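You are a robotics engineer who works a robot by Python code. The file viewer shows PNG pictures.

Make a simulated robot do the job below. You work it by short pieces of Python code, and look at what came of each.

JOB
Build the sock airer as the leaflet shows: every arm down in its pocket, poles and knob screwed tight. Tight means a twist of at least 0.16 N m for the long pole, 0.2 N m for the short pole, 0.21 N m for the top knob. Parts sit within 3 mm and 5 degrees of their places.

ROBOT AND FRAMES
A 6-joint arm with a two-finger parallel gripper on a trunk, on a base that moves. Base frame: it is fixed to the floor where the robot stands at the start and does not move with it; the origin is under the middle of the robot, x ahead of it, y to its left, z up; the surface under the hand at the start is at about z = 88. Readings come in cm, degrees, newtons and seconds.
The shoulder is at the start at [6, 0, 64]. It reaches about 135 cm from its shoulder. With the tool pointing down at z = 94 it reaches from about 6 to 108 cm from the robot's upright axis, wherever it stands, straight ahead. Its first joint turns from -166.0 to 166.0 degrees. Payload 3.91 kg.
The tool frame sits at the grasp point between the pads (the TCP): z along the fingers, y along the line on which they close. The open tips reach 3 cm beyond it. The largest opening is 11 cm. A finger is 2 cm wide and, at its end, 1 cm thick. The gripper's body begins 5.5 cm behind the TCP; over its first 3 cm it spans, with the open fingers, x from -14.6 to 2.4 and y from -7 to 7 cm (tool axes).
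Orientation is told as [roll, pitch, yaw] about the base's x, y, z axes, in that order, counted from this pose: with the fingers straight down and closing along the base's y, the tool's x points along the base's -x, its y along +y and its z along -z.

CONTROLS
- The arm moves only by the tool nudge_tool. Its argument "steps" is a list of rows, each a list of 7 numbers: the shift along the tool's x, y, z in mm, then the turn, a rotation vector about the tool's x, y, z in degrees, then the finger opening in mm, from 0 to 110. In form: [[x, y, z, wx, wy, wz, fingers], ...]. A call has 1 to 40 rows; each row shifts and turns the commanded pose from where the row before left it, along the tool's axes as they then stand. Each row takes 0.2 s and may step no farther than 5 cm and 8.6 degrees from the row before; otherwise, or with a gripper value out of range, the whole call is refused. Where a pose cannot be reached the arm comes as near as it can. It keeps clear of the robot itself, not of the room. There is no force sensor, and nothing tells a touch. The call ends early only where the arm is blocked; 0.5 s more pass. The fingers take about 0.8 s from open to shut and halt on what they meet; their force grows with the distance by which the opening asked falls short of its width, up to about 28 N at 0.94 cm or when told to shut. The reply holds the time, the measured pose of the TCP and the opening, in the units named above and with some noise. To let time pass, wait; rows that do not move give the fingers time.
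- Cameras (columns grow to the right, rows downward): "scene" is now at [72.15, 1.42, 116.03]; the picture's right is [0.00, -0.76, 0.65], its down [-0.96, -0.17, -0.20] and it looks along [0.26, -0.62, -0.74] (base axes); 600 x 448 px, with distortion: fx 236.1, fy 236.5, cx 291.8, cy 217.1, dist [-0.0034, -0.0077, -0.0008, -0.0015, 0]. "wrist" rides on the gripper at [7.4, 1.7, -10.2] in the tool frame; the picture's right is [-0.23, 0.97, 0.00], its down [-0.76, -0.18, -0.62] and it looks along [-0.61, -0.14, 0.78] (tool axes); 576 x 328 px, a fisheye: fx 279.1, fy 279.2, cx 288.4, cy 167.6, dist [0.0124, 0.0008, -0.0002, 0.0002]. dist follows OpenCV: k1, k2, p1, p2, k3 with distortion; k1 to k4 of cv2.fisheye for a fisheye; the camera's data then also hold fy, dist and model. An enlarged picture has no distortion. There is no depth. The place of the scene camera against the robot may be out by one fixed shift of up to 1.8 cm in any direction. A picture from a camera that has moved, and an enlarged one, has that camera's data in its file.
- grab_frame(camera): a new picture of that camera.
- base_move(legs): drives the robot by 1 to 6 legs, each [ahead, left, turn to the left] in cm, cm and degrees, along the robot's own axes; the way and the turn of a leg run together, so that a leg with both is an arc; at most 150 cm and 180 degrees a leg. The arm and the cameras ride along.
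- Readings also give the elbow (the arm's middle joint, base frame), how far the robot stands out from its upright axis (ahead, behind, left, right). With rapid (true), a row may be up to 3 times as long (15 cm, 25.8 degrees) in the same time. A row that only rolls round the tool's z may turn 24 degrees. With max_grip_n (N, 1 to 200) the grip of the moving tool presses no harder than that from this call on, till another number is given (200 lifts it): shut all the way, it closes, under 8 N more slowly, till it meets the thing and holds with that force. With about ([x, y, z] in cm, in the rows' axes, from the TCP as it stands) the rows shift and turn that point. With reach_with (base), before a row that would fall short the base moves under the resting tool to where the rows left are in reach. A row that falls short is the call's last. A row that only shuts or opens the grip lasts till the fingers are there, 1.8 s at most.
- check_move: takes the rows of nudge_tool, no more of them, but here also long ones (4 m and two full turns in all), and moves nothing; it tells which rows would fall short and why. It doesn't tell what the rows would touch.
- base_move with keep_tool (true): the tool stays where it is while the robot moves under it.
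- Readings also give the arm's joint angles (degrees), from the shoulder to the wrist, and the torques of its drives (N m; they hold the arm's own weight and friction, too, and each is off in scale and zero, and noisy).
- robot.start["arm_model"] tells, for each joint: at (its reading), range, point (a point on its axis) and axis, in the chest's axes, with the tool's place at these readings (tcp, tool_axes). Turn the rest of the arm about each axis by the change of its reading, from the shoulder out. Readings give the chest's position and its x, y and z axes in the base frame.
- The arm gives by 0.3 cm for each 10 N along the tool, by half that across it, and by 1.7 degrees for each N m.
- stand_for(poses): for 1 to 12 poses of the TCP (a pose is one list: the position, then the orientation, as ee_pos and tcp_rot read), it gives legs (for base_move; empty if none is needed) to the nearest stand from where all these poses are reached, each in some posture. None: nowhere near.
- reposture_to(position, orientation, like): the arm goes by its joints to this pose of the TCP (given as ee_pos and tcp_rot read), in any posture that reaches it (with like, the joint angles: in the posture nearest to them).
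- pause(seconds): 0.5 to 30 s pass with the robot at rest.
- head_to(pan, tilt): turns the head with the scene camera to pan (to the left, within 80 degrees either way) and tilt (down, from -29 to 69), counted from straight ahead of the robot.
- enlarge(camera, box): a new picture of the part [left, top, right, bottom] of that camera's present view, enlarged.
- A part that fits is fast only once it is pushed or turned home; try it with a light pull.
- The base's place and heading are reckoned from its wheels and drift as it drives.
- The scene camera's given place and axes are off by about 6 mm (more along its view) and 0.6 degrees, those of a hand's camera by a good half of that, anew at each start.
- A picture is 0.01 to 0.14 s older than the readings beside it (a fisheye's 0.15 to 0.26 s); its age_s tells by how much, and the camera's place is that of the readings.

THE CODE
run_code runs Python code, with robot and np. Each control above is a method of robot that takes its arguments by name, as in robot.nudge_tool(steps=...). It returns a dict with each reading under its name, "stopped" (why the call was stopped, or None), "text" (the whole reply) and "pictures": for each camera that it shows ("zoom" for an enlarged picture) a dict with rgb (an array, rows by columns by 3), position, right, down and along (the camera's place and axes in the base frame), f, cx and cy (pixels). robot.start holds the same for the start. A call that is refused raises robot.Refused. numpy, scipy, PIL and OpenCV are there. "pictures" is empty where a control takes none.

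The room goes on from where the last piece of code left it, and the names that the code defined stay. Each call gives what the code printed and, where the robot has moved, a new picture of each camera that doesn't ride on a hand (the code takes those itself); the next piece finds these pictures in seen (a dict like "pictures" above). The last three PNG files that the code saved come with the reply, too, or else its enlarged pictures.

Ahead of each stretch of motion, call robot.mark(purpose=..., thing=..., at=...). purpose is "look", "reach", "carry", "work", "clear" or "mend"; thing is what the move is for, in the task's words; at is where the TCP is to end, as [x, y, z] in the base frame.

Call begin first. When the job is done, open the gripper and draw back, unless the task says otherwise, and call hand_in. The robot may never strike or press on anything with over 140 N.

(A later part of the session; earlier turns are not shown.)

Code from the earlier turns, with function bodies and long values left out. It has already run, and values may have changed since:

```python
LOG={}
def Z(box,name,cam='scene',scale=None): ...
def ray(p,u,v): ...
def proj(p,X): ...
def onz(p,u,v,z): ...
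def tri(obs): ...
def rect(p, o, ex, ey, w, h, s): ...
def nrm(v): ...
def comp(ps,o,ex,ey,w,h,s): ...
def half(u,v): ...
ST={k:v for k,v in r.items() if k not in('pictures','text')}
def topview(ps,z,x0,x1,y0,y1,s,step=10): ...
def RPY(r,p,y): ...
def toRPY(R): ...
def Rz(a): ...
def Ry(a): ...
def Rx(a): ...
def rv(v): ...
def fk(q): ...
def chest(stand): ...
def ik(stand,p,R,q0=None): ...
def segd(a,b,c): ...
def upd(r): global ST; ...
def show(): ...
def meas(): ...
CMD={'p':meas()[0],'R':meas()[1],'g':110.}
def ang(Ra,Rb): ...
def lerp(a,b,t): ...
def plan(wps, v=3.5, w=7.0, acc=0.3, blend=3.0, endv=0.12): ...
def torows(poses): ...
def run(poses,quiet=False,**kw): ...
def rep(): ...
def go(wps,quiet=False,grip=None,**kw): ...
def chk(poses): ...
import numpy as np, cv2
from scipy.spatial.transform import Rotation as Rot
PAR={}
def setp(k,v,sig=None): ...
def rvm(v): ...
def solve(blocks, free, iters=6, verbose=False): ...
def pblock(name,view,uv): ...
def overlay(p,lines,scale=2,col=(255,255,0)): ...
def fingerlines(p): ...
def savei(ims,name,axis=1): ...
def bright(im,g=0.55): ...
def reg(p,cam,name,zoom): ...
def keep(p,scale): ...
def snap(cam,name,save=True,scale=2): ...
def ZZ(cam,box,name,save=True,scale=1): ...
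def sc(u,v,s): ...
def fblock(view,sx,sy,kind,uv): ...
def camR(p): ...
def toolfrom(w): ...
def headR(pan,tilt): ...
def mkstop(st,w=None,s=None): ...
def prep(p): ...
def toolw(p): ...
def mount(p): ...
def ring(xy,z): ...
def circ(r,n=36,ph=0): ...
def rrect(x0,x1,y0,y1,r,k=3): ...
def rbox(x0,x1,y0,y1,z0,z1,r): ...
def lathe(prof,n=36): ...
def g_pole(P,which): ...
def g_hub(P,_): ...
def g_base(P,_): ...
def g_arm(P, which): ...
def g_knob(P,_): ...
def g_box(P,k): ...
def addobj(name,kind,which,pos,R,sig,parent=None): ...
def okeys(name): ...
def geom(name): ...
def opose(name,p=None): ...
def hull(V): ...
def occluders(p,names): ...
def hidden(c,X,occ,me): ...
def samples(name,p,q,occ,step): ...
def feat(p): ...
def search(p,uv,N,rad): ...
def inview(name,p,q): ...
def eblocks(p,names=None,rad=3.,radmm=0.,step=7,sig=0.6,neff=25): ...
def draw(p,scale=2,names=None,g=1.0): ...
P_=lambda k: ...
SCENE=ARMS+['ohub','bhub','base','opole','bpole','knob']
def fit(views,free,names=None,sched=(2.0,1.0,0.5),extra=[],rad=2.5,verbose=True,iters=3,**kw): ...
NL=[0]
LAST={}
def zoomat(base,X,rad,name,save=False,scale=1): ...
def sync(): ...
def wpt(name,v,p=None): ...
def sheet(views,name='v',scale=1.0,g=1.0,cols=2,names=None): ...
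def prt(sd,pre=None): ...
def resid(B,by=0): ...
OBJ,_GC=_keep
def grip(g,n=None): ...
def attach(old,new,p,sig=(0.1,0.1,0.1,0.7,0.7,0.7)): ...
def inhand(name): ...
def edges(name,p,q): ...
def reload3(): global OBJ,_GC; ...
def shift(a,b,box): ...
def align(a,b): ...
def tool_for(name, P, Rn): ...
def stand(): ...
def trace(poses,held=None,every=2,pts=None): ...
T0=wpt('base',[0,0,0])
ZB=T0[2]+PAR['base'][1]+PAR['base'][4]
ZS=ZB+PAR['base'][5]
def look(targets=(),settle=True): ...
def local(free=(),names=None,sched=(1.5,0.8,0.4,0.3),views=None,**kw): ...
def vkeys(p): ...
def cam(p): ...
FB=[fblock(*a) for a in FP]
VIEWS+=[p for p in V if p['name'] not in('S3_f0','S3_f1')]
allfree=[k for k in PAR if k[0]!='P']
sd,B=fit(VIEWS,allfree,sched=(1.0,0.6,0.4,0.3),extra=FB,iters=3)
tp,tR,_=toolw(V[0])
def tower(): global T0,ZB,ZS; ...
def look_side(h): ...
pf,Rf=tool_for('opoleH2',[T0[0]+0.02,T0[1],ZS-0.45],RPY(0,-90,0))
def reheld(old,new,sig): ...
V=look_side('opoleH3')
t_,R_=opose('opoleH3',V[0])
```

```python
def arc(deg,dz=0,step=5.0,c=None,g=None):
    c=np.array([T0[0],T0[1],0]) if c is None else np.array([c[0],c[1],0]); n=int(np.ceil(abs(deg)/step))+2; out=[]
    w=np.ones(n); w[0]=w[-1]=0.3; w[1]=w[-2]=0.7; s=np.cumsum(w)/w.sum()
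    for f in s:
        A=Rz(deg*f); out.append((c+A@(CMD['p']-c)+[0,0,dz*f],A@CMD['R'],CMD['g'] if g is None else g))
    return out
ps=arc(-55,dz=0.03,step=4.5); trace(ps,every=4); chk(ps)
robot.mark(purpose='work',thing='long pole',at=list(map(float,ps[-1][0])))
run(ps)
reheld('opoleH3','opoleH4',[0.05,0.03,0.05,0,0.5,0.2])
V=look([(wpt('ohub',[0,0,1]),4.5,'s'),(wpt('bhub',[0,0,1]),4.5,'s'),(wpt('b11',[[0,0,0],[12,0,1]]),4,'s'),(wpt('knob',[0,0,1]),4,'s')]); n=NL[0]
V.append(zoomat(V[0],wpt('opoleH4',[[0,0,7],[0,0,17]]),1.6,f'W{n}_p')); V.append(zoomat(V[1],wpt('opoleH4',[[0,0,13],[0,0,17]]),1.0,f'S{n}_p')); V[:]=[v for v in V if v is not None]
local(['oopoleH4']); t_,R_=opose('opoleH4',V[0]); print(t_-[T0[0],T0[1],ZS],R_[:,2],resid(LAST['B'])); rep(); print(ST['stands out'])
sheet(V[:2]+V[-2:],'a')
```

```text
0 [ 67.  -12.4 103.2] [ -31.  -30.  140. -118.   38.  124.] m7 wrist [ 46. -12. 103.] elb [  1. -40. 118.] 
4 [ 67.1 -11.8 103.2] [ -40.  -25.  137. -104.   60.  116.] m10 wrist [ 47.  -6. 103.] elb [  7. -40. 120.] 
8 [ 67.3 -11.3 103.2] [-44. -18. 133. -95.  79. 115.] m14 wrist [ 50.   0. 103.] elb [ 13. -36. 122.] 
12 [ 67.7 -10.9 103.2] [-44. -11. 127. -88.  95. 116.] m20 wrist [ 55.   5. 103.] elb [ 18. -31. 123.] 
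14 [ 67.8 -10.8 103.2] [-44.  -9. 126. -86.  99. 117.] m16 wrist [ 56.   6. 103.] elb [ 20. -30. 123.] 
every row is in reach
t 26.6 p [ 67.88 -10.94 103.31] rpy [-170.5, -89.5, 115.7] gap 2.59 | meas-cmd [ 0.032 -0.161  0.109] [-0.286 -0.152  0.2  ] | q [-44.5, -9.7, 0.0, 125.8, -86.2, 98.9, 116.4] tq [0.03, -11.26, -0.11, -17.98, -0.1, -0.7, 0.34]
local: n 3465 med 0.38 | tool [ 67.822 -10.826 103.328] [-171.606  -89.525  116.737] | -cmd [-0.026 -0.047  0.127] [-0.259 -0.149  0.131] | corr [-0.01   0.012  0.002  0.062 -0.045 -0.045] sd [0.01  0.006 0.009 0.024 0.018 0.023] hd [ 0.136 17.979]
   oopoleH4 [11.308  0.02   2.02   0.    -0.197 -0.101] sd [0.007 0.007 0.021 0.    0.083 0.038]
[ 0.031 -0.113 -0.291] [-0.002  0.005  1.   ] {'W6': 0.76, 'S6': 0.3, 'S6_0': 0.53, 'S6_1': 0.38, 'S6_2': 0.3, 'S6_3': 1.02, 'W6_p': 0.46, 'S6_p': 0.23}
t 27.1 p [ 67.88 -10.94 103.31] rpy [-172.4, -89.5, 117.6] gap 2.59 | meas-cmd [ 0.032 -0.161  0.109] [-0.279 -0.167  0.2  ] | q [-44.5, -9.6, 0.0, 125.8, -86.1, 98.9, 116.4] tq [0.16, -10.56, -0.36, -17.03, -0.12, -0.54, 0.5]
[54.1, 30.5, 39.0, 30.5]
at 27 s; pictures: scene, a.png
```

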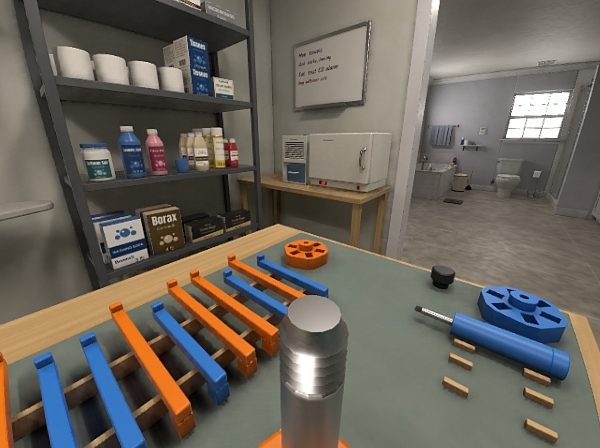

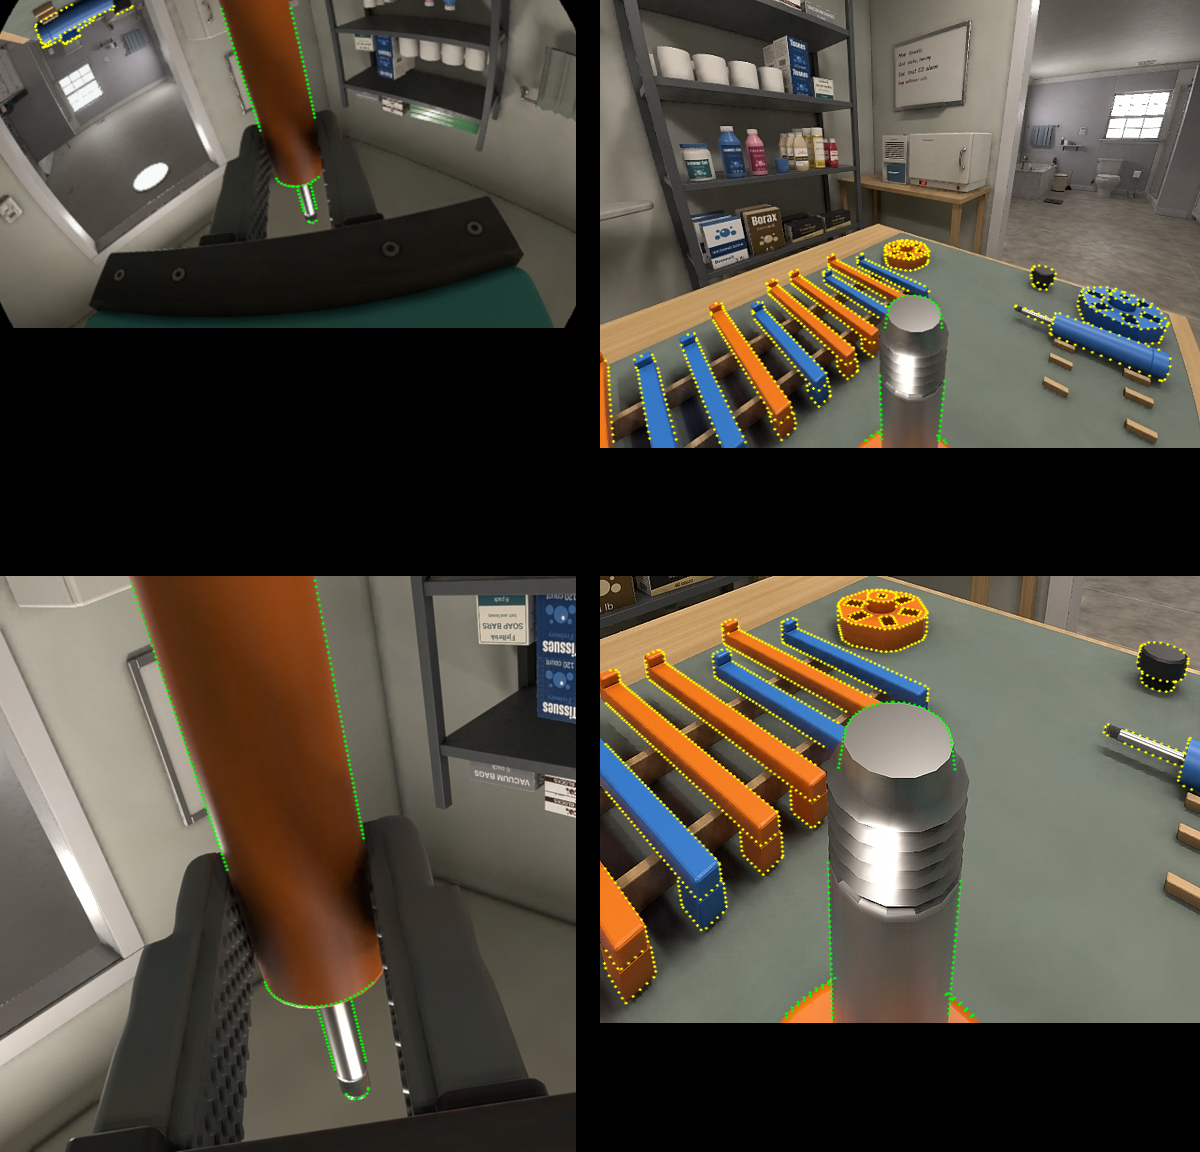

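```python
VIEWS+=[p for p in V if p['name'] in('S6','S6_0','S6_1','S6_2','S6_p','W6_p')]
robot.mark(purpose='clear',thing='long pole',at=list(map(float,CMD['p'])))
run([(CMD['p']+[0,0,0.06],CMD['R'],26),(CMD['p']+[0,0,0.12],CMD['R'],34),(CMD['p']+[0,0,0.12],CMD['R'],38)])
addobj('opoleA','pole','o',[0,0,ZS-T0[2]-0.29],np.eye(3),[0.05,0.05,0.2,1,1,0],'base'); SCENE[SCENE.index('opoleH4')]='opoleA'
V=look([(wpt('ohub',[0,0,1]),4.5,'s'),(wpt('bhub',[0,0,1]),4.5,'s'),(wpt('b11',[[0,0,0],[12,0,1]]),4,'s'),(wpt('opoleA',[[0,0,7],[0,0,17]]),1.6,'w'),(wpt('opoleA',[[0,0,13],[0,0,17]]),1.0,'s')])
local(['oopoleA']); print(PAR['oopoleA'][2]+T0[2]-ZS,resid(LAST['B'])); sheet(V[-2:],'a')
```

```text
t 28.2 p [ 67.89 -10.78 103.12] rpy [141.7, -89.8, 163.4] gap 3.78 | meas-cmd [ 0.042 -0.001 -0.201] [ 0.107 -0.128  0.1  ] | q [-44.5, -9.6, 0.0, 125.7, -85.9, 98.8, 116.7] tq [0.79, -14.45, 0.22, -19.65, -1.33, 0.4, 0.16]
local: n 3393 med 0.40 | tool [ 67.884 -10.776 103.198] [144.611 -89.772 160.508] | -cmd [ 0.036  0.004 -0.124] [ 0.088 -0.151  0.119] | corr [-0.006 -0.016  0.003  0.058  0.049 -0.064] sd [0.011 0.006 0.009 0.023 0.019 0.023] hd [ 0.131 17.966]
   oopoleA [ 0.026 -0.088  2.922 -0.176 -0.114  0.   ] sd [0.015 0.02  0.009 0.08  0.056 0.   ]
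-0.2922585199475236 {'W7': 0.69, 'S7': 0.3, 'S7_0': 0.51, 'S7_1': 0.55, 'S7_2': 0.31, 'W7_3': 0.24, 'S7_4': 0.27}
at 29 s; pictures: scene, a.png
```

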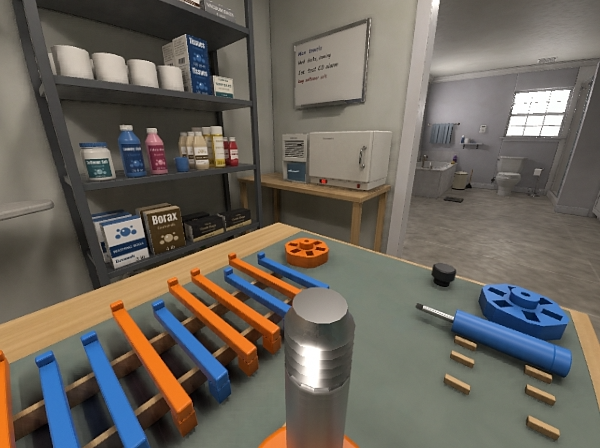

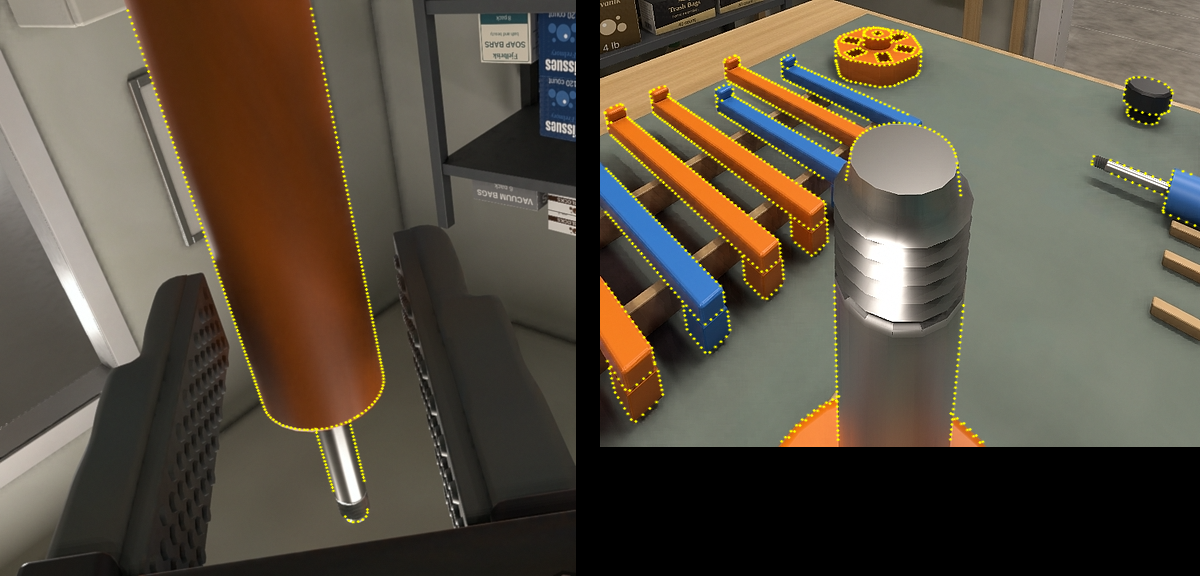

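```python
sync()
top=wpt('opoleA',[0,0,PAR['Lo'][0]]); print(top)
Gp=CMD['p']+CMD['R']@np.array([0,0,2.03])
def about(P,off,R): return np.array(P)-R@np.array(off,float)
pt=top+[0,0,-0.1]; Gq=pt-[0,0,2.03]
wps=[]
for f,yw in [(0.25,-50),(0.5,-38),(0.75,-15),(1.0,25)]:
    R=RPY(0,-90*(1-f),yw); wps.append((about(Gp+(Gq-Gp)*f+[0,0,0.5*np.sin(np.pi*f)],[0,0,2.03],R),R,55))
wps+=[(pt,RPY(0,0,100),48),(pt,RPY(0,0,175),40)]
ps=plan(wps,w=8,blend=6); trace(ps,every=4); chk(ps)
print(min(np.abs(R.T@(top+[0,0,4.2]-p))[2]*0+ (R.T@(top+[0,0,4.2]-p))[2] for p,R,g in ps), max(abs((R.T@(top-p))[1]) for p,R,g in ps))
```

```text
[ 69.007 -12.485 105.077]
0 [ 67.9 -10.8 103.3] [-44. -10. 125. -84.  97. 116.] m18 wrist [ 56.   6. 104.] elb [ 19. -30. 123.] 
4 [ 67.9 -11.2 104.4] [-41. -15. 119. -63.  82. 101.] m28 wrist [ 56.   2. 114.] elb [ 15. -34. 122.] 
8 [ 68.1 -11.9 105.1] [-30. -19. 114. -33.  70.  66.] m33 wrist [ 58.  -6. 122.] elb [ 10. -34. 122.] 
12 [ 68.5 -12.3 105.2] [-20. -16. 109.  -8.  74.  25.] m38 wrist [ 63. -11. 125.] elb [ 12. -31. 122.] 
16 [ 69.  -12.5 105. ] [-16. -12. 104.  -0.  86.  -8.] m29 wrist [ 68. -13. 125.] elb [ 16. -29. 123.] 
20 [ 69.  -12.5 105. ] [-16. -11. 104.   0.  88. -40.] m27 wrist [ 69. -12. 125.] elb [ 16. -28. 123.] 
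24 [ 69.  -12.5 105. ] [-16. -11. 104.   0.  88. -72.] m27 wrist [ 69. -12. 125.] elb [ 16. -28. 123.] 
28 [ 69.  -12.5 105. ] [ -16.  -11.  104.    0.   88. -104.] m27 wrist [ 69. -12. 125.] elb [ 16. -28. 123.] 
32 [ 69.  -12.5 105. ] [ -16.  -11.  104.    0.   88. -136.] m27 wrist [ 69. -12. 125.] elb [ 16. -28. 123.] 
36 [ 69.  -12.5 105. ] [ -16.  -11.  104.    0.   88. -157.] m15 wrist [ 69. -12. 125.] elb [ 16. -28. 123.] 
37 [ 69.  -12.5 105. ] [ -16.  -11.  104.    0.   88. -158.] m14 wrist [ 69. -12. 125.] elb [ 16. -28. 123.] 
every row is in reach
-4.299999999999998 0.137173339598693
at 29 s; pictures: scene
```

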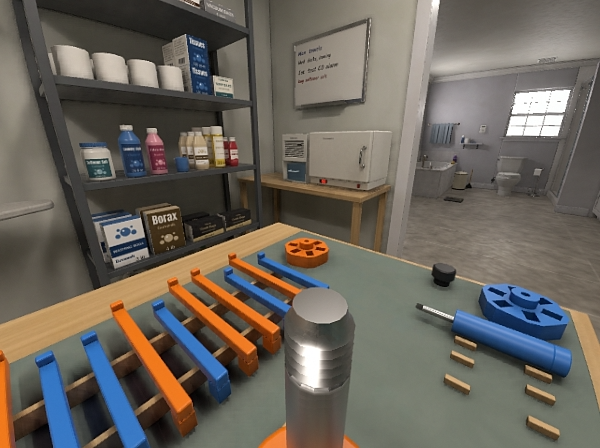

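```python
def rollposes(p,R,deg,g0,g1,dz=0,step=20.,ease=(1,1)):
    # roll about the tool's z; deg>0 is clockwise seen from above with the tool down
    w=([0.3,0.65] if ease[0] else [])+[1.]*max(0,int(np.ceil(abs(deg)/step-0.95*ease[0]-1.1*ease[1])))+([0.65,0.33,0.12] if ease[1] else [])
    s=np.cumsum(w)/np.sum(w)
    return [(p+R[:,2]*dz*f,R@Rz(deg*f),g0+(g1-g0)*f) for f in s]
ps=plan(wps[:4]+[(pt,RPY(0,0,60),52)],w=8,blend=4,endv=3.5)
ps+=rollposes(*ps[-1][:2],-122,52,38,ease=(0,1))
print(len(ps),np.array(torows(ps))[-10:]); chk(ps)
robot.mark(purpose='reach',thing='long pole',at=list(map(float,pt)))
run(ps)
V=look([(wpt('base',[0,0,1]),7.5),(wpt('opoleA',[[0,0,0],[0,0,17]]),1.6,'w'),(wpt('opoleA',[[0,0,0],[0,0,12]]),1.6,'s'),(wpt('o5',[0,0,0]),7,'s'),(wpt('bpole',[0,0,5]),7)])
local(['oopoleA','obase']); print(resid(LAST['B']),ST['stands out']); sheet(V[:2],'a',1.2); sheet(V[2:],'b',0.8,cols=3)
```

```text
30 [[  0.      0.      0.      0.      0.     -7.77   52.666]
 [  0.      0.      0.      0.      0.     -7.77   52.   ]
 [  0.      0.      0.      0.      0.    -20.     49.705]
 [  0.      0.      0.      0.      0.    -20.     47.41 ]
 [  0.      0.      0.      0.      0.    -20.     45.115]
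 [  0.      0.      0.      0.      0.    -20.     42.82 ]
 [  0.      0.      0.      0.      0.    -20.     40.525]
 [  0.      0.      0.      0.      0.    -13.     39.033]
 [  0.      0.      0.      0.      0.     -6.6    38.275]
 [  0.      0.      0.      0.      0.     -2.4    38.   ]]
every row is in reach
t 35.3 p [ 69.02 -12.59 104.97] rpy [-0.3, 0.3, -177.9] gap 3.89 | meas-cmd [ 0.013 -0.105 -0.007] [ 0.311 -0.289  0.101] | q [-16.4, -11.8, 0.0, 103.8, 0.2, 87.5, -165.2] tq [0.79, -12.83, -0.12, -20.78, -0.14, -0.13, 0.18]
local: n 2611 med 0.45 | tool [ 68.998 -12.53  104.929] [  -0.372    0.112 -177.969] | -cmd [-0.009 -0.045 -0.048] [ 0.376 -0.099  0.032] | corr [ 0.008  0.005 -0.042  0.128 -0.031 -0.022] sd [0.01  0.006 0.006 0.013 0.021 0.014] hd [ 0.215 17.929]
   oopoleA [ 0.004  0.001  2.896  0.044 -0.211  0.   ] sd [0.007 0.004 0.014 0.025 0.064 0.   ]
   obase [ 69.018 -12.454   0.      0.      0.     -0.317] sd [0.007 0.005 0.    0.    0.    0.044]
{'W8': 0.73, 'S8': 0.43, 'W8_0': 0.68, 'S8_0': 0.24, 'W8_1': 0.82, 'S8_2': 0.19, 'S8_3': 0.51, 'W8_4': 0.23, 'S8_4': 0.31} [61.8, 30.5, 30.5, 30.5]
at 36 s; pictures: scene, a.png, b.png
```

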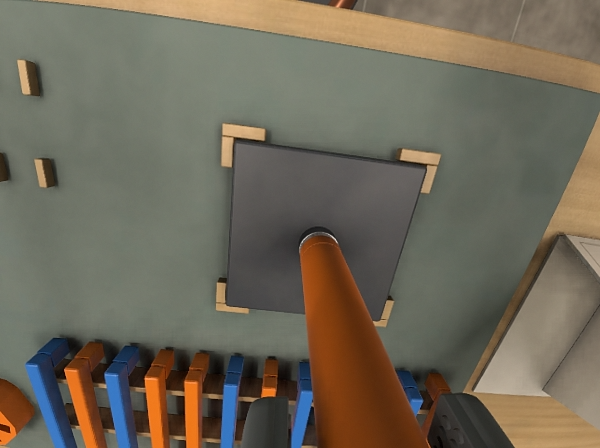

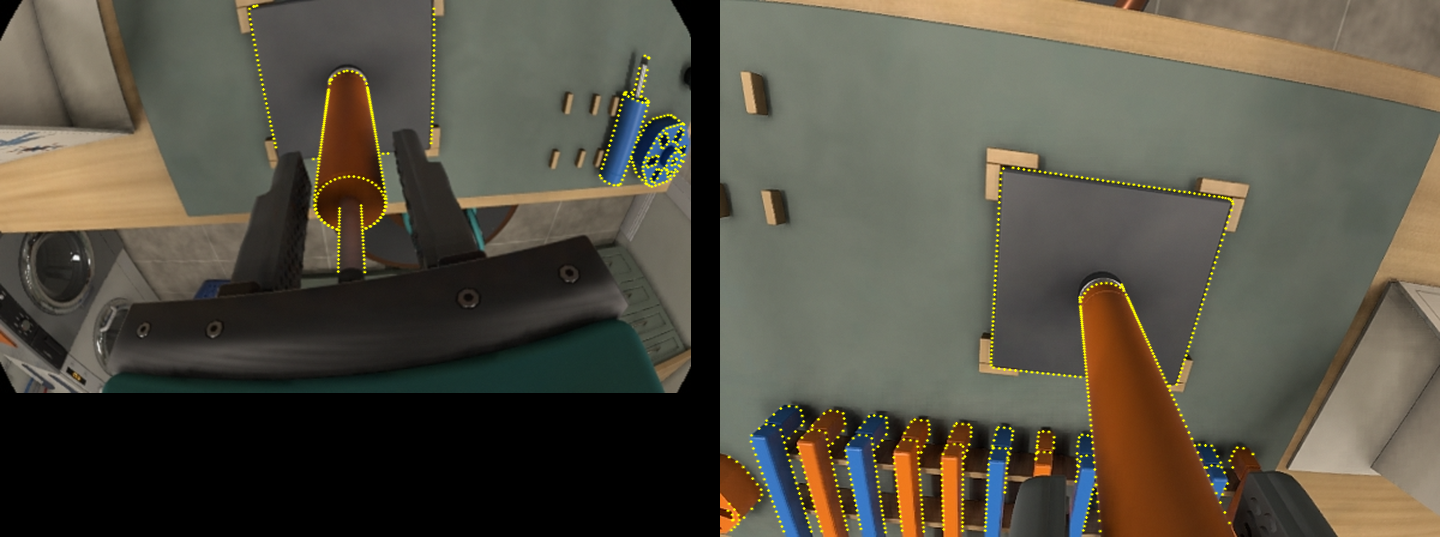

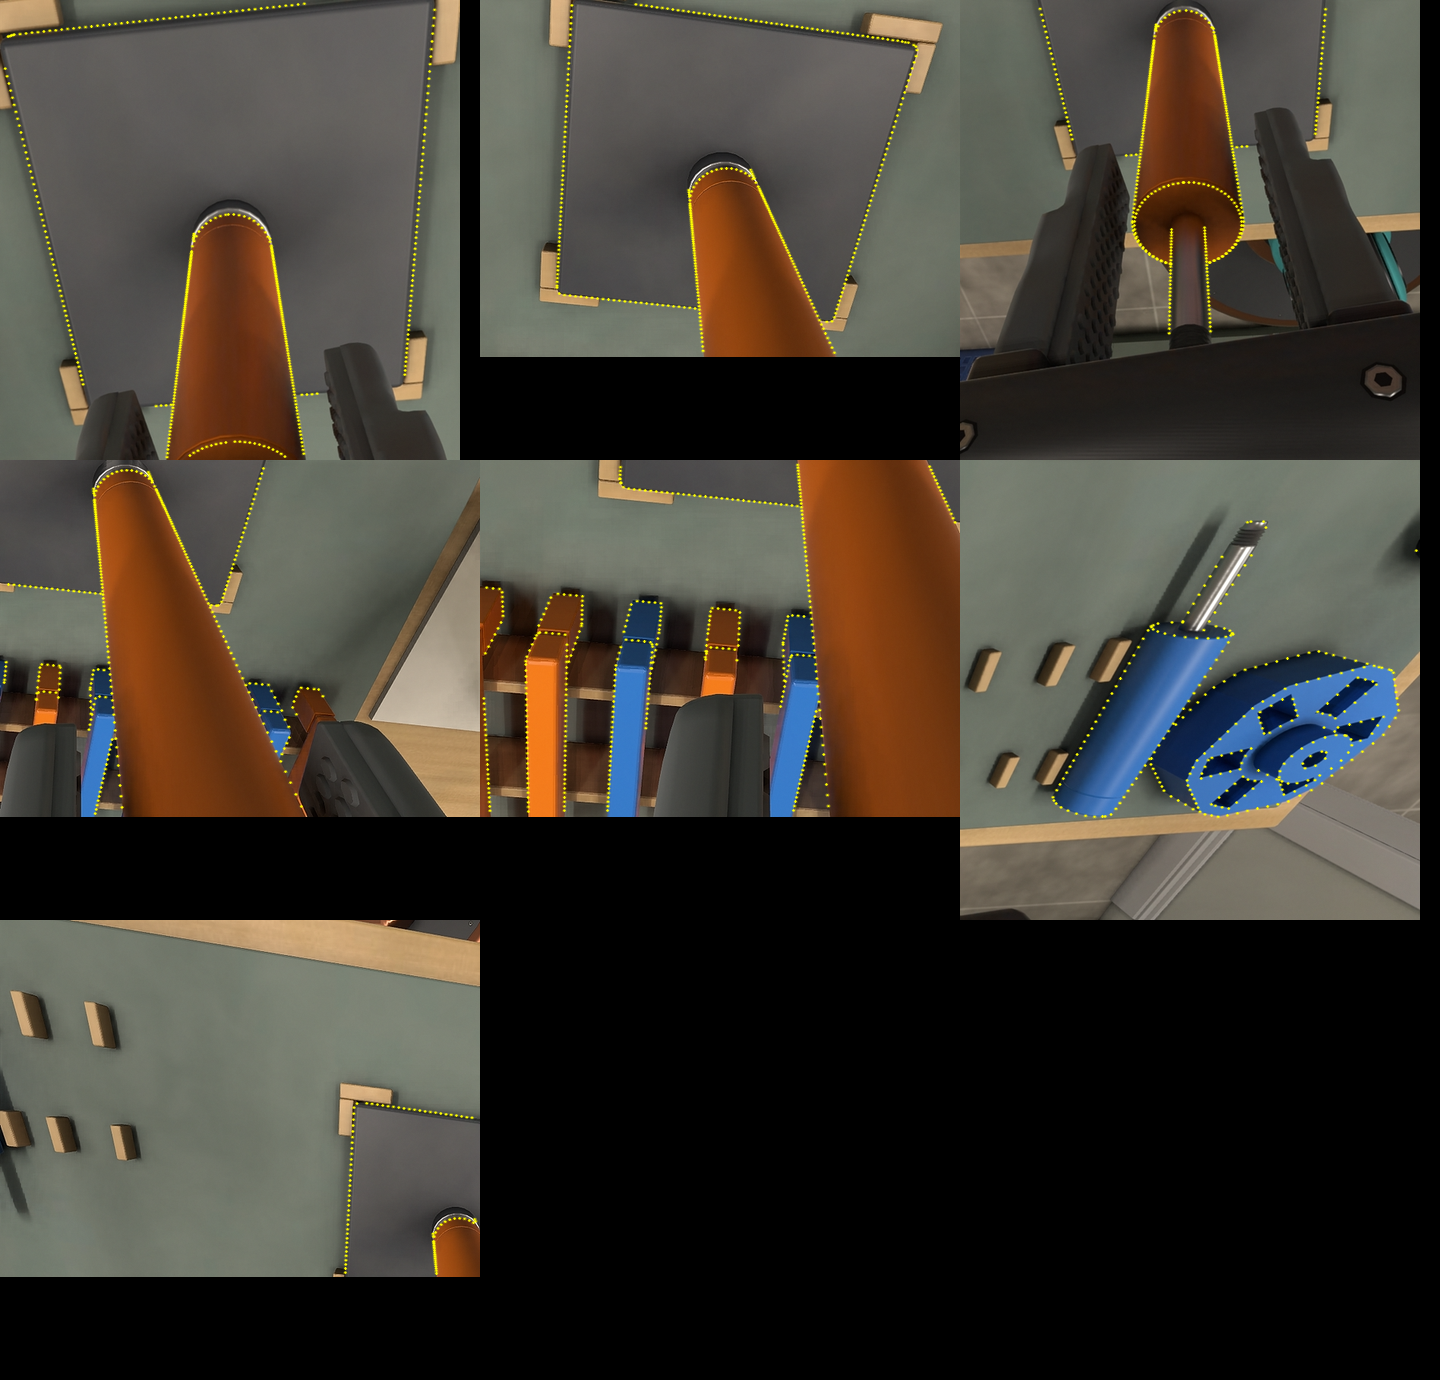

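```python
VIEWS+=V
addobj('opoleA2','pole','o',[0,0,PAR['oopoleA'][2]],np.eye(3),[0.01,0.01,0.2,0.3,0.3,0],'base')
for p in V: p['objs']=['opoleA2' if o=='opoleA' else o for o in p['objs']]
SCENE[SCENE.index('opoleA')]='opoleA2'
def gfit(sched=(0.6,0.3),views=None):
    global sd,B
    sd,B=fit(views or VIEWS,[k for k in PAR if k[0]!='P'],sched=sched,extra=FB,iters=3)
gfit()
prt(sd,['c','hc','sh','st3','hd3','oopoleA','obase','zmat','pole','L','base','hub','arm','fing']); print({k:v for k,v in resid(B).items() if k[1]in'68'})
tp,tR,_=toolw(LAST['w']); top=wpt('opoleA2',[0,0,PAR['Lo'][0]]); print(tp,toRPY(tR),top)
```

```text
mm 0.6 blocks 417 rms 0.85 21.6s
mm 0.3 blocks 420 rms 0.89 27.2s
cs [-0.878 -0.001  0.479 -0.534  0.245  0.4  ] [0.012 0.023 0.028 0.029 0.033 0.041]
cw [-0.314 -0.301  0.28   0.523  0.614  0.07 ] [0.011 0.02  0.029 0.037 0.031 0.037]
shb [-0.018 -1.072  0.431] [0.006 0.005 0.013]
fing [0.945 0.099 3.018 0.929 0.471] [0.007 0.01  0.026 0.013 0.013]
hc [-0.109 -0.015  0.043  0.036 -0.01   0.   ] [0.03  0.018 0.039 0.038 0.035 0.039]
zmat [89.124] [0.041]
pole [1.348 0.399 3.333 4.181] [0.002 0.001 0.297 0.008]
Lo [13.051] [0.02]
Lb [9.547] [0.015]
hub [4.209 0.643 2.201 1.352 1.205 0.462 3.624 1.908 0.636] [0.007 0.006 0.005 0.004 0.005 0.006 0.007 0.005 0.003]
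base [6.521 1.377 0.28  1.341 1.07  0.781 0.299] [0.01  0.014 0.016 0.003 0.01  0.016 0.005]
arm [0.587 1.154 0.146 0.8   0.795 0.602 1.606 0.73  0.804] [0.001 0.005 0.005 0.    0.002 0.002 0.005 0.016 0.008]
LAo [16.808] [0.027]
LAb [13.3] [0.021]
obase [ 69.018 -12.452   0.      0.      0.     -0.243] [0.033 0.035 0.    0.    0.    0.058]
st35.8 [ 0.     0.023 -0.045  0.054 -0.081 -0.023] [0.036 0.036 0.032 0.04  0.046 0.049]
hd35.8 [ 0.087 17.952] [0.032 0.037]
oopoleA2 [ 0.004 -0.006  2.881 -0.002  0.059  0.   ] [0.006 0.004 0.02  0.03  0.06  0.   ]
{'s6': 0.65, 'w6': 0.62, 'z6_a': 0.47, 'z6_b': 0.32, 'z6_hub': 0.18, 'z6_knob': 0.47, 'z6_base': 0.29, 'z6_p1': 0.77, 'z6_p2': 0.34, 'S6': 0.29, 'S6_0': 0.51, 'S6_1': 0.4, 'S6_2': 0.26, 'W6_p': 0.24, 'S6_p': 0.22, 'W8': 0.87, 'S8': 0.33, 'W8_0': 0.57, 'S8_0': 0.3, 'W8_1': 0.51, 'S8_2': 0.13, 'S8_3': 0.44, 'W8_4': 0.26, 'S8_4': 0.26}
[ 68.991 -12.512 104.927] [  -0.296    0.16  -177.969] [ 69.034 -12.459 105.056]
at 36 s; pictures: none, as the robot has not moved
```

```python
tower(); sync()
robot.mark(purpose='work',thing='long pole',at=[float(top[0]),float(top[1]),104.7])
pc=np.array([top[0],top[1],CMD['p'][2]]); Rc=RPY(0,0,-178)
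run([lerp((CMD['p'],CMD['R'],34),(pc,Rc,32),0.6),(pc,Rc,30)],quiet=True)
grip(0,12)
def stroke(deg,dz,step=20.):
    ps=rollposes(CMD['p'],CMD['R'],deg,CMD['g'],CMD['g'],dz=dz,step=step)
    return run(ps)
try:
    stroke(330,0.2)
except robot.Refused as e:
    print('refused',e)
```

```text
t 37.0 p [ 68.99 -12.41 104.99] rpy [0.2, -0.1, -178.0] gap 2.68 | meas-cmd [-0.044  0.049  0.063] [-0.203  0.093  0.   ] | q [-16.7, -11.6, 0.0, 103.7, -0.2, 87.8, -164.9] tq [1.46, -13.76, 0.77, -19.61, -0.32, -0.09, 0.12]
t 41.4 p [ 69.02 -12.4  104.88] rpy [0.0, -0.1, -147.9] gap 2.67 | meas-cmd [-0.014  0.059  0.153] [-0.053  0.085  0.1  ] | q [-16.6, -11.6, 0.0, 103.8, 0.0, 87.8, 165.0] tq [1.12, -12.92, 0.04, -20.72, -0.45, -0.48, 0.12]
at 41 s; pictures: scene
```

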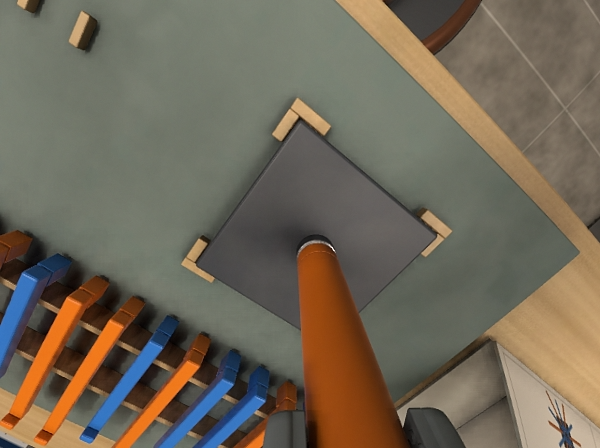

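```python
def renew(old,new,sig,dz=0):
    o=OBJ[old]; v=PAR['o'+old]; addobj(new,o['kind'],o['which'],v[:3]+[0,0,dz],rvm(v[3:])@o['R'],sig,o['parent']); SCENE[SCENE.index(old)]=new; return new
CUR={'opole':'opoleA2'}; CN=[0]
def again(key,sig,dz=0):
    CN[0]+=1; CUR[key]=renew(CUR[key],f'{key}_{CN[0]}',sig,dz); return CUR[key]
def look_pole(dz):
    h=again('opole',[0.01,0.01,0.2,0.3,0.3,0],dz)
    V=look([(wpt('base',[0,0,1]),7.5),(wpt(h,[[0,0,0],[0,0,17]]),1.6,'w'),(wpt(h,[[0,0,0],[0,0,3]]),1.8),(wpt('o5',[0,0,0]),7,'s'),(wpt('bpole',[0,0,5]),7)])
    local(['o'+h]); print('gap under pole',PAR['o'+h][2]-PAR['base'][1]-PAR['base'][4]); rep(); return V
V=look_pole(-0.11); sheet([v for v in V if v['name'][-2:] in('_1','_2')],'a',0.9,cols=3)
```

```text
local: n 2843 med 0.47 | tool [ 68.987 -12.446 104.816] [   0.001   -0.079 -147.981] | -cmd [-0.047  0.014  0.09 ] [-0.043  0.067  0.019] | corr [ 0.045  0.005 -0.03   0.026 -0.096 -0.064] sd [0.005 0.005 0.005 0.014 0.018 0.008] hd [ 0.079 17.97 ]
   oopole_1 [ 0.002  0.002  2.765 -0.112  0.082  0.   ] sd [0.004 0.003 0.011 0.03  0.04  0.   ]
gap under pole 0.31824864264039743
t 41.9 p [ 69.02 -12.4  104.88] rpy [0.0, -0.1, -147.9] gap 2.67 | meas-cmd [-0.014  0.059  0.153] [-0.053  0.085  0.1  ] | q [-16.6, -11.6, 0.0, 103.8, 0.0, 87.8, 165.0] tq [2.2, -12.28, -0.1, -21.31, -0.47, -0.38, 0.02]
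at 42 s; pictures: scene, a.png
```

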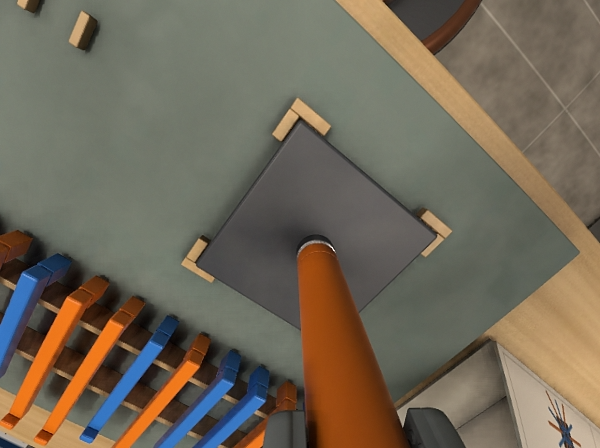

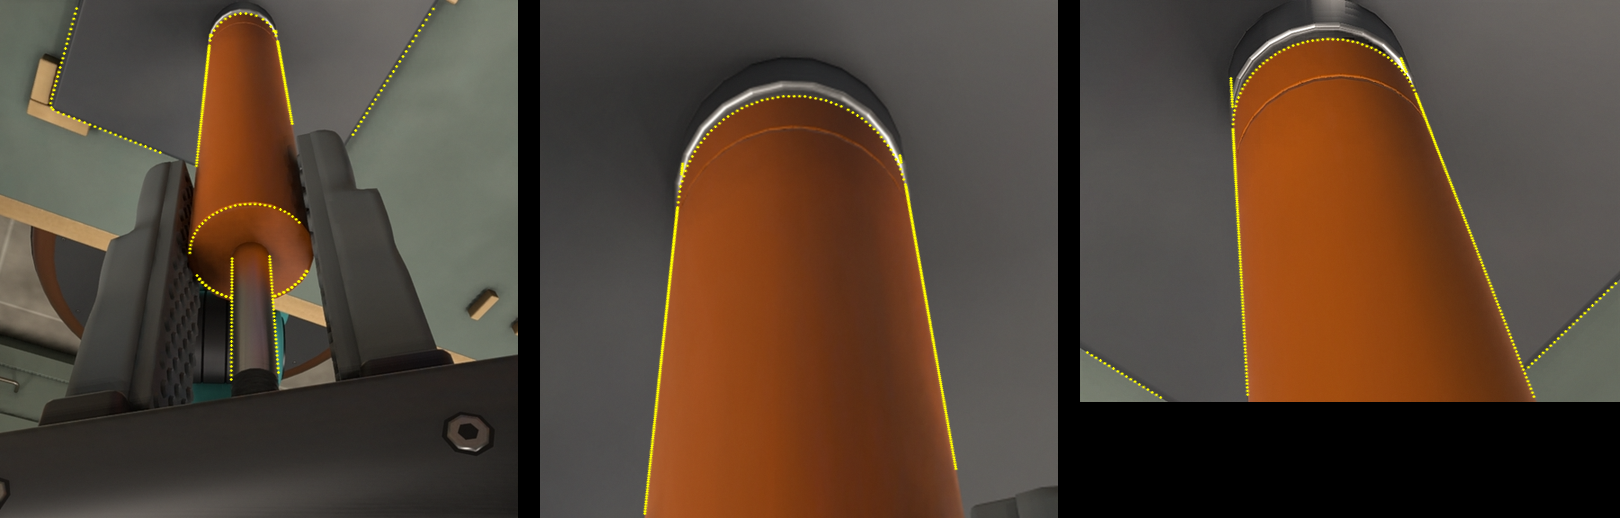

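```python
def cycle(deg,n,gopen=35,back=None,quiet=True):
    back=back or deg
    ps=[(CMD['p'],CMD['R'],gopen)]+rollposes(CMD['p'],CMD['R'],-back,gopen,gopen,step=23)
    if not run(ps,quiet=True): return False
    ps=[(CMD['p'],CMD['R'],0)]+rollposes(CMD['p'],CMD['R'],deg,0,0,dz=0.125*deg/360,step=21)
    return run(ps,max_grip_n=n)
cycle(330,12); cycle(330,12)
V=look_pole(-0.23); sheet([v for v in V if v['name'][-2:] in('_1','_2')],'a',0.9,cols=3)
```

```text
t 51.3 p [ 69.1  -12.55 104.89] rpy [0.0, -0.1, -147.8] gap 2.63 | meas-cmd [ 0.066 -0.091  0.278] [-0.053  0.085  0.2  ] | q [-16.5, -11.6, 0.0, 103.9, 0.0, 87.5, 164.9] tq [1.91, -14.6, -0.02, -19.48, -0.46, 0.45, 0.2]
t 60.9 p [ 69.23 -12.49 104.59] rpy [0.1, -0.1, -147.9] gap 2.64 | meas-cmd [ 0.196 -0.031  0.092] [-0.138  0.032  0.1  ] | q [-16.6, -11.6, 0.0, 104.1, 0.0, 87.4, 164.9] tq [1.24, -14.24, 0.1, -19.86, -0.28, 0.68, 0.15]
local: n 2776 med 0.54 | tool [ 69.052 -12.427 104.597] [  -0.026    0.027 -147.979] | -cmd [0.018 0.032 0.1  ] [ 0.037 -0.009  0.021] | corr [-0.069  0.047  0.039  0.132 -0.059  0.001] sd [0.005 0.005 0.005 0.015 0.018 0.01 ] hd [ 0.078 17.92 ]
   oopole_2 [ 0.016 -0.006  2.537  0.084 -0.092  0.   ] sd [0.004 0.004 0.012 0.031 0.041 0.   ]
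gap under pole 0.0896959630307066
t 61.4 p [ 69.23 -12.49 104.59] rpy [0.1, -0.1, -148.0] gap 2.64 | meas-cmd [ 0.196 -0.031  0.092] [-0.138  0.032  0.   ] | q [-16.6, -11.6, 0.0, 104.0, 0.0, 87.4, 165.0] tq [1.72, -14.92, -0.33, -19.96, -0.36, 0.77, 0.24]
at 61 s; pictures: scene, a.png
```

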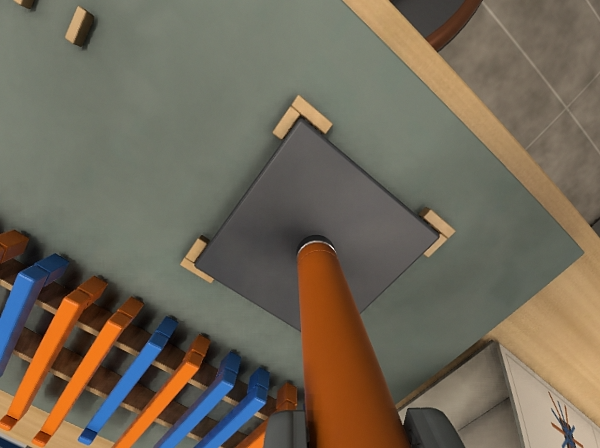

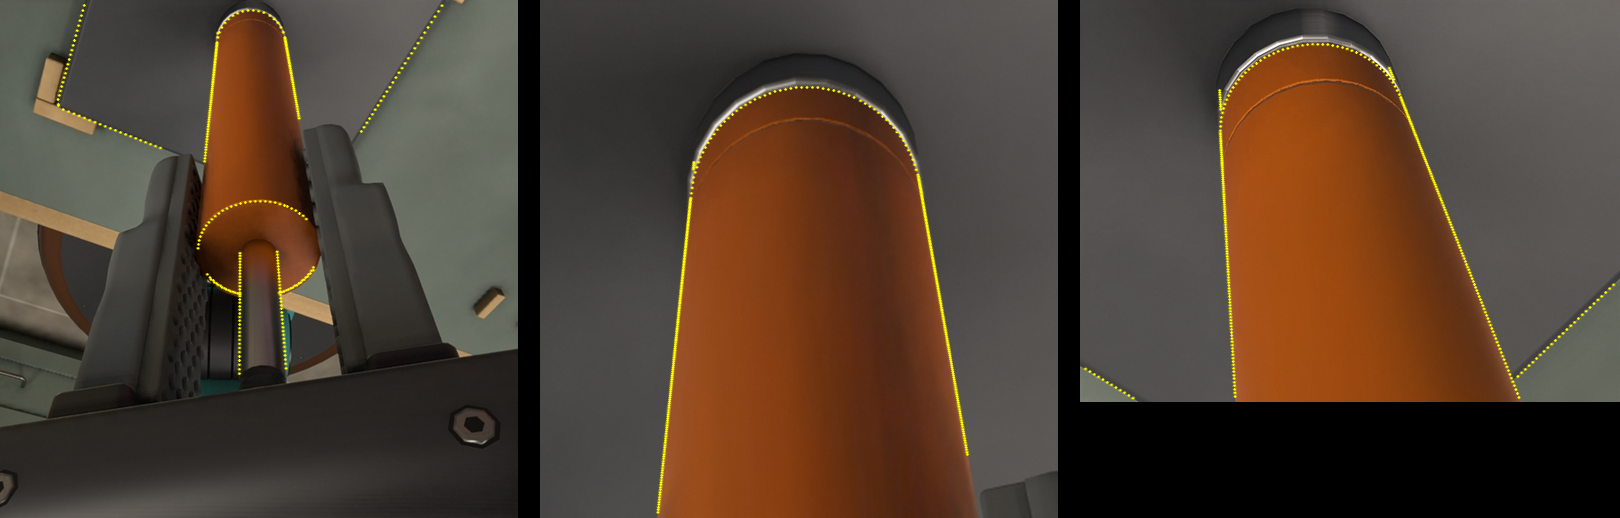

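```python
cycle(230,12,back=330)
def turn(deg,n=None,step=12):
    ok=run(rollposes(CMD['p'],CMD['R'],deg,0,0,dz=0.125*deg/360*0.5,step=step),quiet=True,**({'max_grip_n':n} if n else {}))
    print('j7',ST['joint angles'][6],'tq',ST['joint torques'],'gap',ST['finger_gap'],'yaw lag',np.degrees(Rot.from_matrix(meas()[1]@CMD['R'].T).as_rotvec())[2].round(2))
```

```text
t 70.0 p [ 69.13 -12.35 104.4 ] rpy [-0.2, 0.1, -47.8] gap 2.68 | meas-cmd [ 0.096  0.109 -0.018] [-0.06   0.215  0.2  ] | q [-16.5, -11.6, 0.0, 104.2, 0.0, 87.3, 64.7] tq [1.54, -13.71, 0.06, -22.99, -0.42, -0.32, 0.17]
at 70 s; pictures: scene
```

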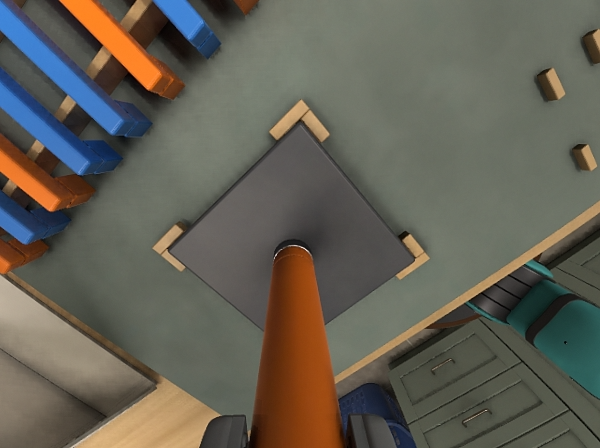

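```python
def tq7(n=3):
    v=[ST['joint torques'][6]]; a=[ST['joint angles'][6]]
    for i in range(n): upd(robot.pause(seconds=0.5)); v.append(ST['joint torques'][6]); a.append(ST['joint angles'][6])
    LAST['tset']=ST['t']; print('tq7',v,'mean %.3f'%np.mean(v),a)
turn(50); tq7(2)
```

```text
j7 114.9 tq [-0.14, -12.87, -0.04, -20.57, 0.16, -0.28, 0.12] gap 2.68 yaw lag 0.1
tq7 [0.12, 0.12, 0.25] mean 0.163 [114.9, 115.0, 115.0]
at 73 s; pictures: scene
```

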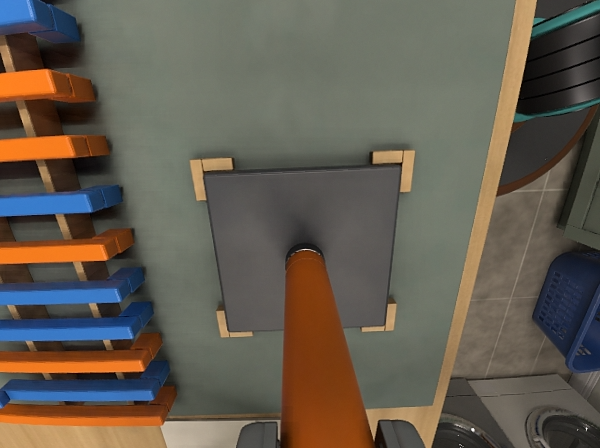

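```python
turn(50); tq7(2)
V=look_pole(-0.09); sheet([v for v in V if v['name'][-2:] in('_1','_2')],'a',0.9,cols=3)
```

```text
j7 164.5 tq [1.27, -14.59, -0.18, -22.31, -0.43, -0.33, 0.21] gap 2.68 yaw lag 0.4
tq7 [0.21, 0.13, 0.17] mean 0.170 [164.5, 164.5, 164.5]
local: n 2741 med 0.55 | tool [ 69.01  -12.476 104.408] [  -0.149    0.041 -147.638] | -cmd [-0.024 -0.016  0.008] [0.147 0.045 0.362] | corr [-0.039  0.006  0.032  0.093 -0.089 -0.018] sd [0.005 0.005 0.005 0.015 0.018 0.01 ] hd [ 0.08  17.913]
   oopole_3 [ 0.017 -0.01   2.423 -0.009  0.1    0.   ] sd [0.004 0.004 0.012 0.031 0.041 0.   ]
gap under pole -0.024530880663974575
t 76.6 p [ 69.12 -12.35 104.37] rpy [-0.1, -0.1, -147.6] gap 2.68 | meas-cmd [ 0.086  0.109 -0.031] [0.031 0.138 0.4  ] | q [-16.5, -11.6, 0.0, 104.3, 0.1, 87.3, 164.5] tq [1.74, -16.24, -0.05, -24.23, -0.23, -0.27, 0.17]
at 77 s; pictures: scene, a.png
```

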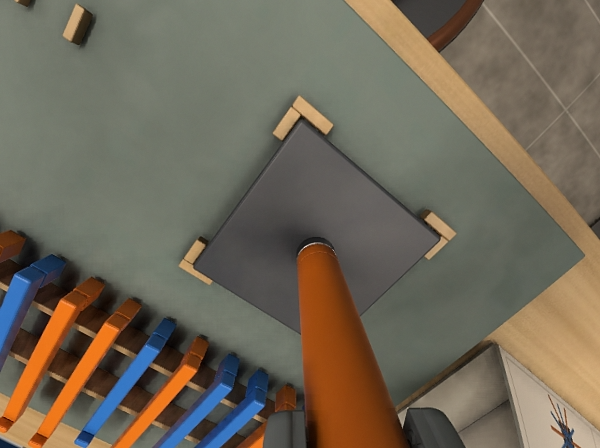

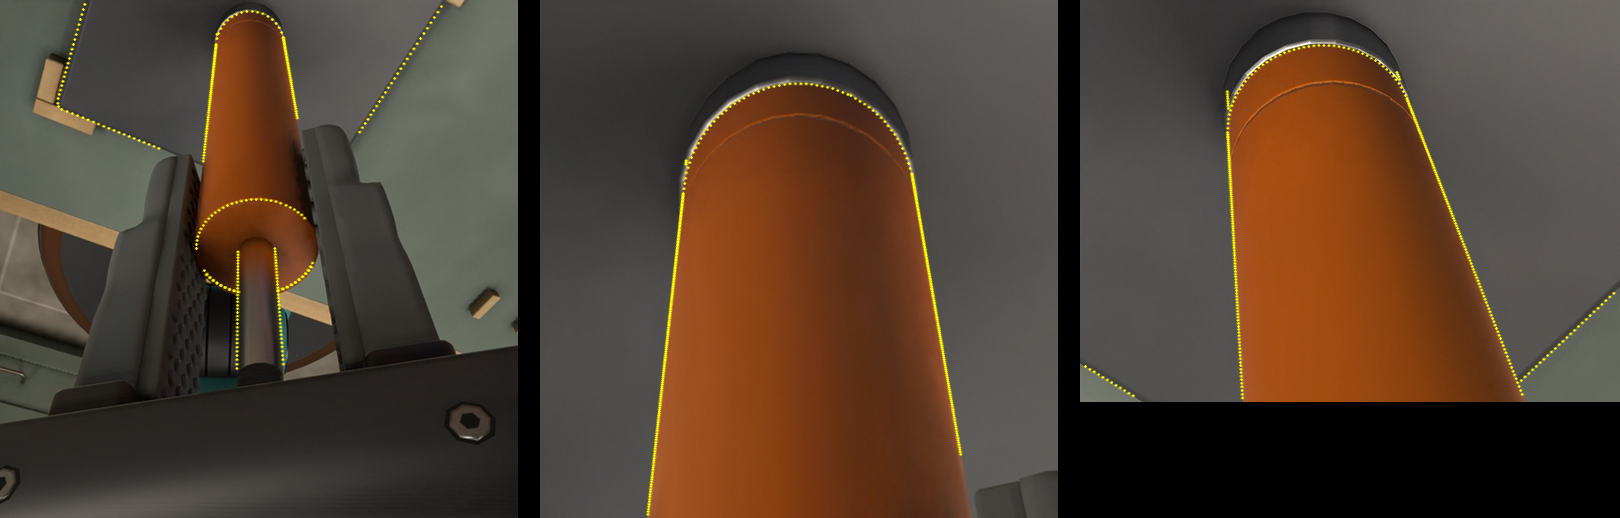

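```python
ps=[(CMD['p'],CMD['R'],35)]+rollposes(CMD['p'],CMD['R'],-200,35,35,step=23)
run(ps); tq7(2)
grip(0,12)
w0_=look([(wpt(CUR['opole'],[[0,0,13],[0,0,17]]),1.0,'w')])[-1]
turn(35,step=8); tq7(3)
w1_=look([(wpt(CUR['opole'],[[0,0,13],[0,0,17]]),1.0,'w')])[-1]
savei([bright(w0_['rgb'],0.6),bright(w1_['rgb'],0.6)],'a')
```

```text
t 80.3 p [ 69.08 -12.52 104.57] rpy [-0.1, 0.1, 52.0] gap 3.46 | meas-cmd [ 0.046 -0.061  0.169] [-0.14  -0.017  0.   ] | q [-16.6, -11.6, 0.0, 104.1, -0.1, 87.5, -35.0] tq [0.94, -13.93, 0.06, -20.36, 0.0, -0.21, 0.12]
tq7 [0.12, 0.18, 0.22] mean 0.173 [-35.0, -35.0, -35.0]
t 82.2 p [ 68.98 -12.54 104.43] rpy [-0.1, 0.2, 52.0] gap 2.63 | meas-cmd [-0.054 -0.081  0.029] [-0.219  0.044  0.   ] | q [-16.6, -11.6, 0.0, 104.2, -0.1, 87.4, -35.0] tq [-0.42, -13.61, 0.09, -20.0, 0.06, -0.22, 0.16]
j7 -0.2 tq [0.51, -15.54, -0.13, -24.16, 0.08, -0.34, 0.16] gap 2.63 yaw lag 0.3
tq7 [0.16, 0.16, 0.14, 0.26] mean 0.180 [-0.2, -0.2, -0.2, -0.2]
at 87 s; pictures: scene, a.png
```

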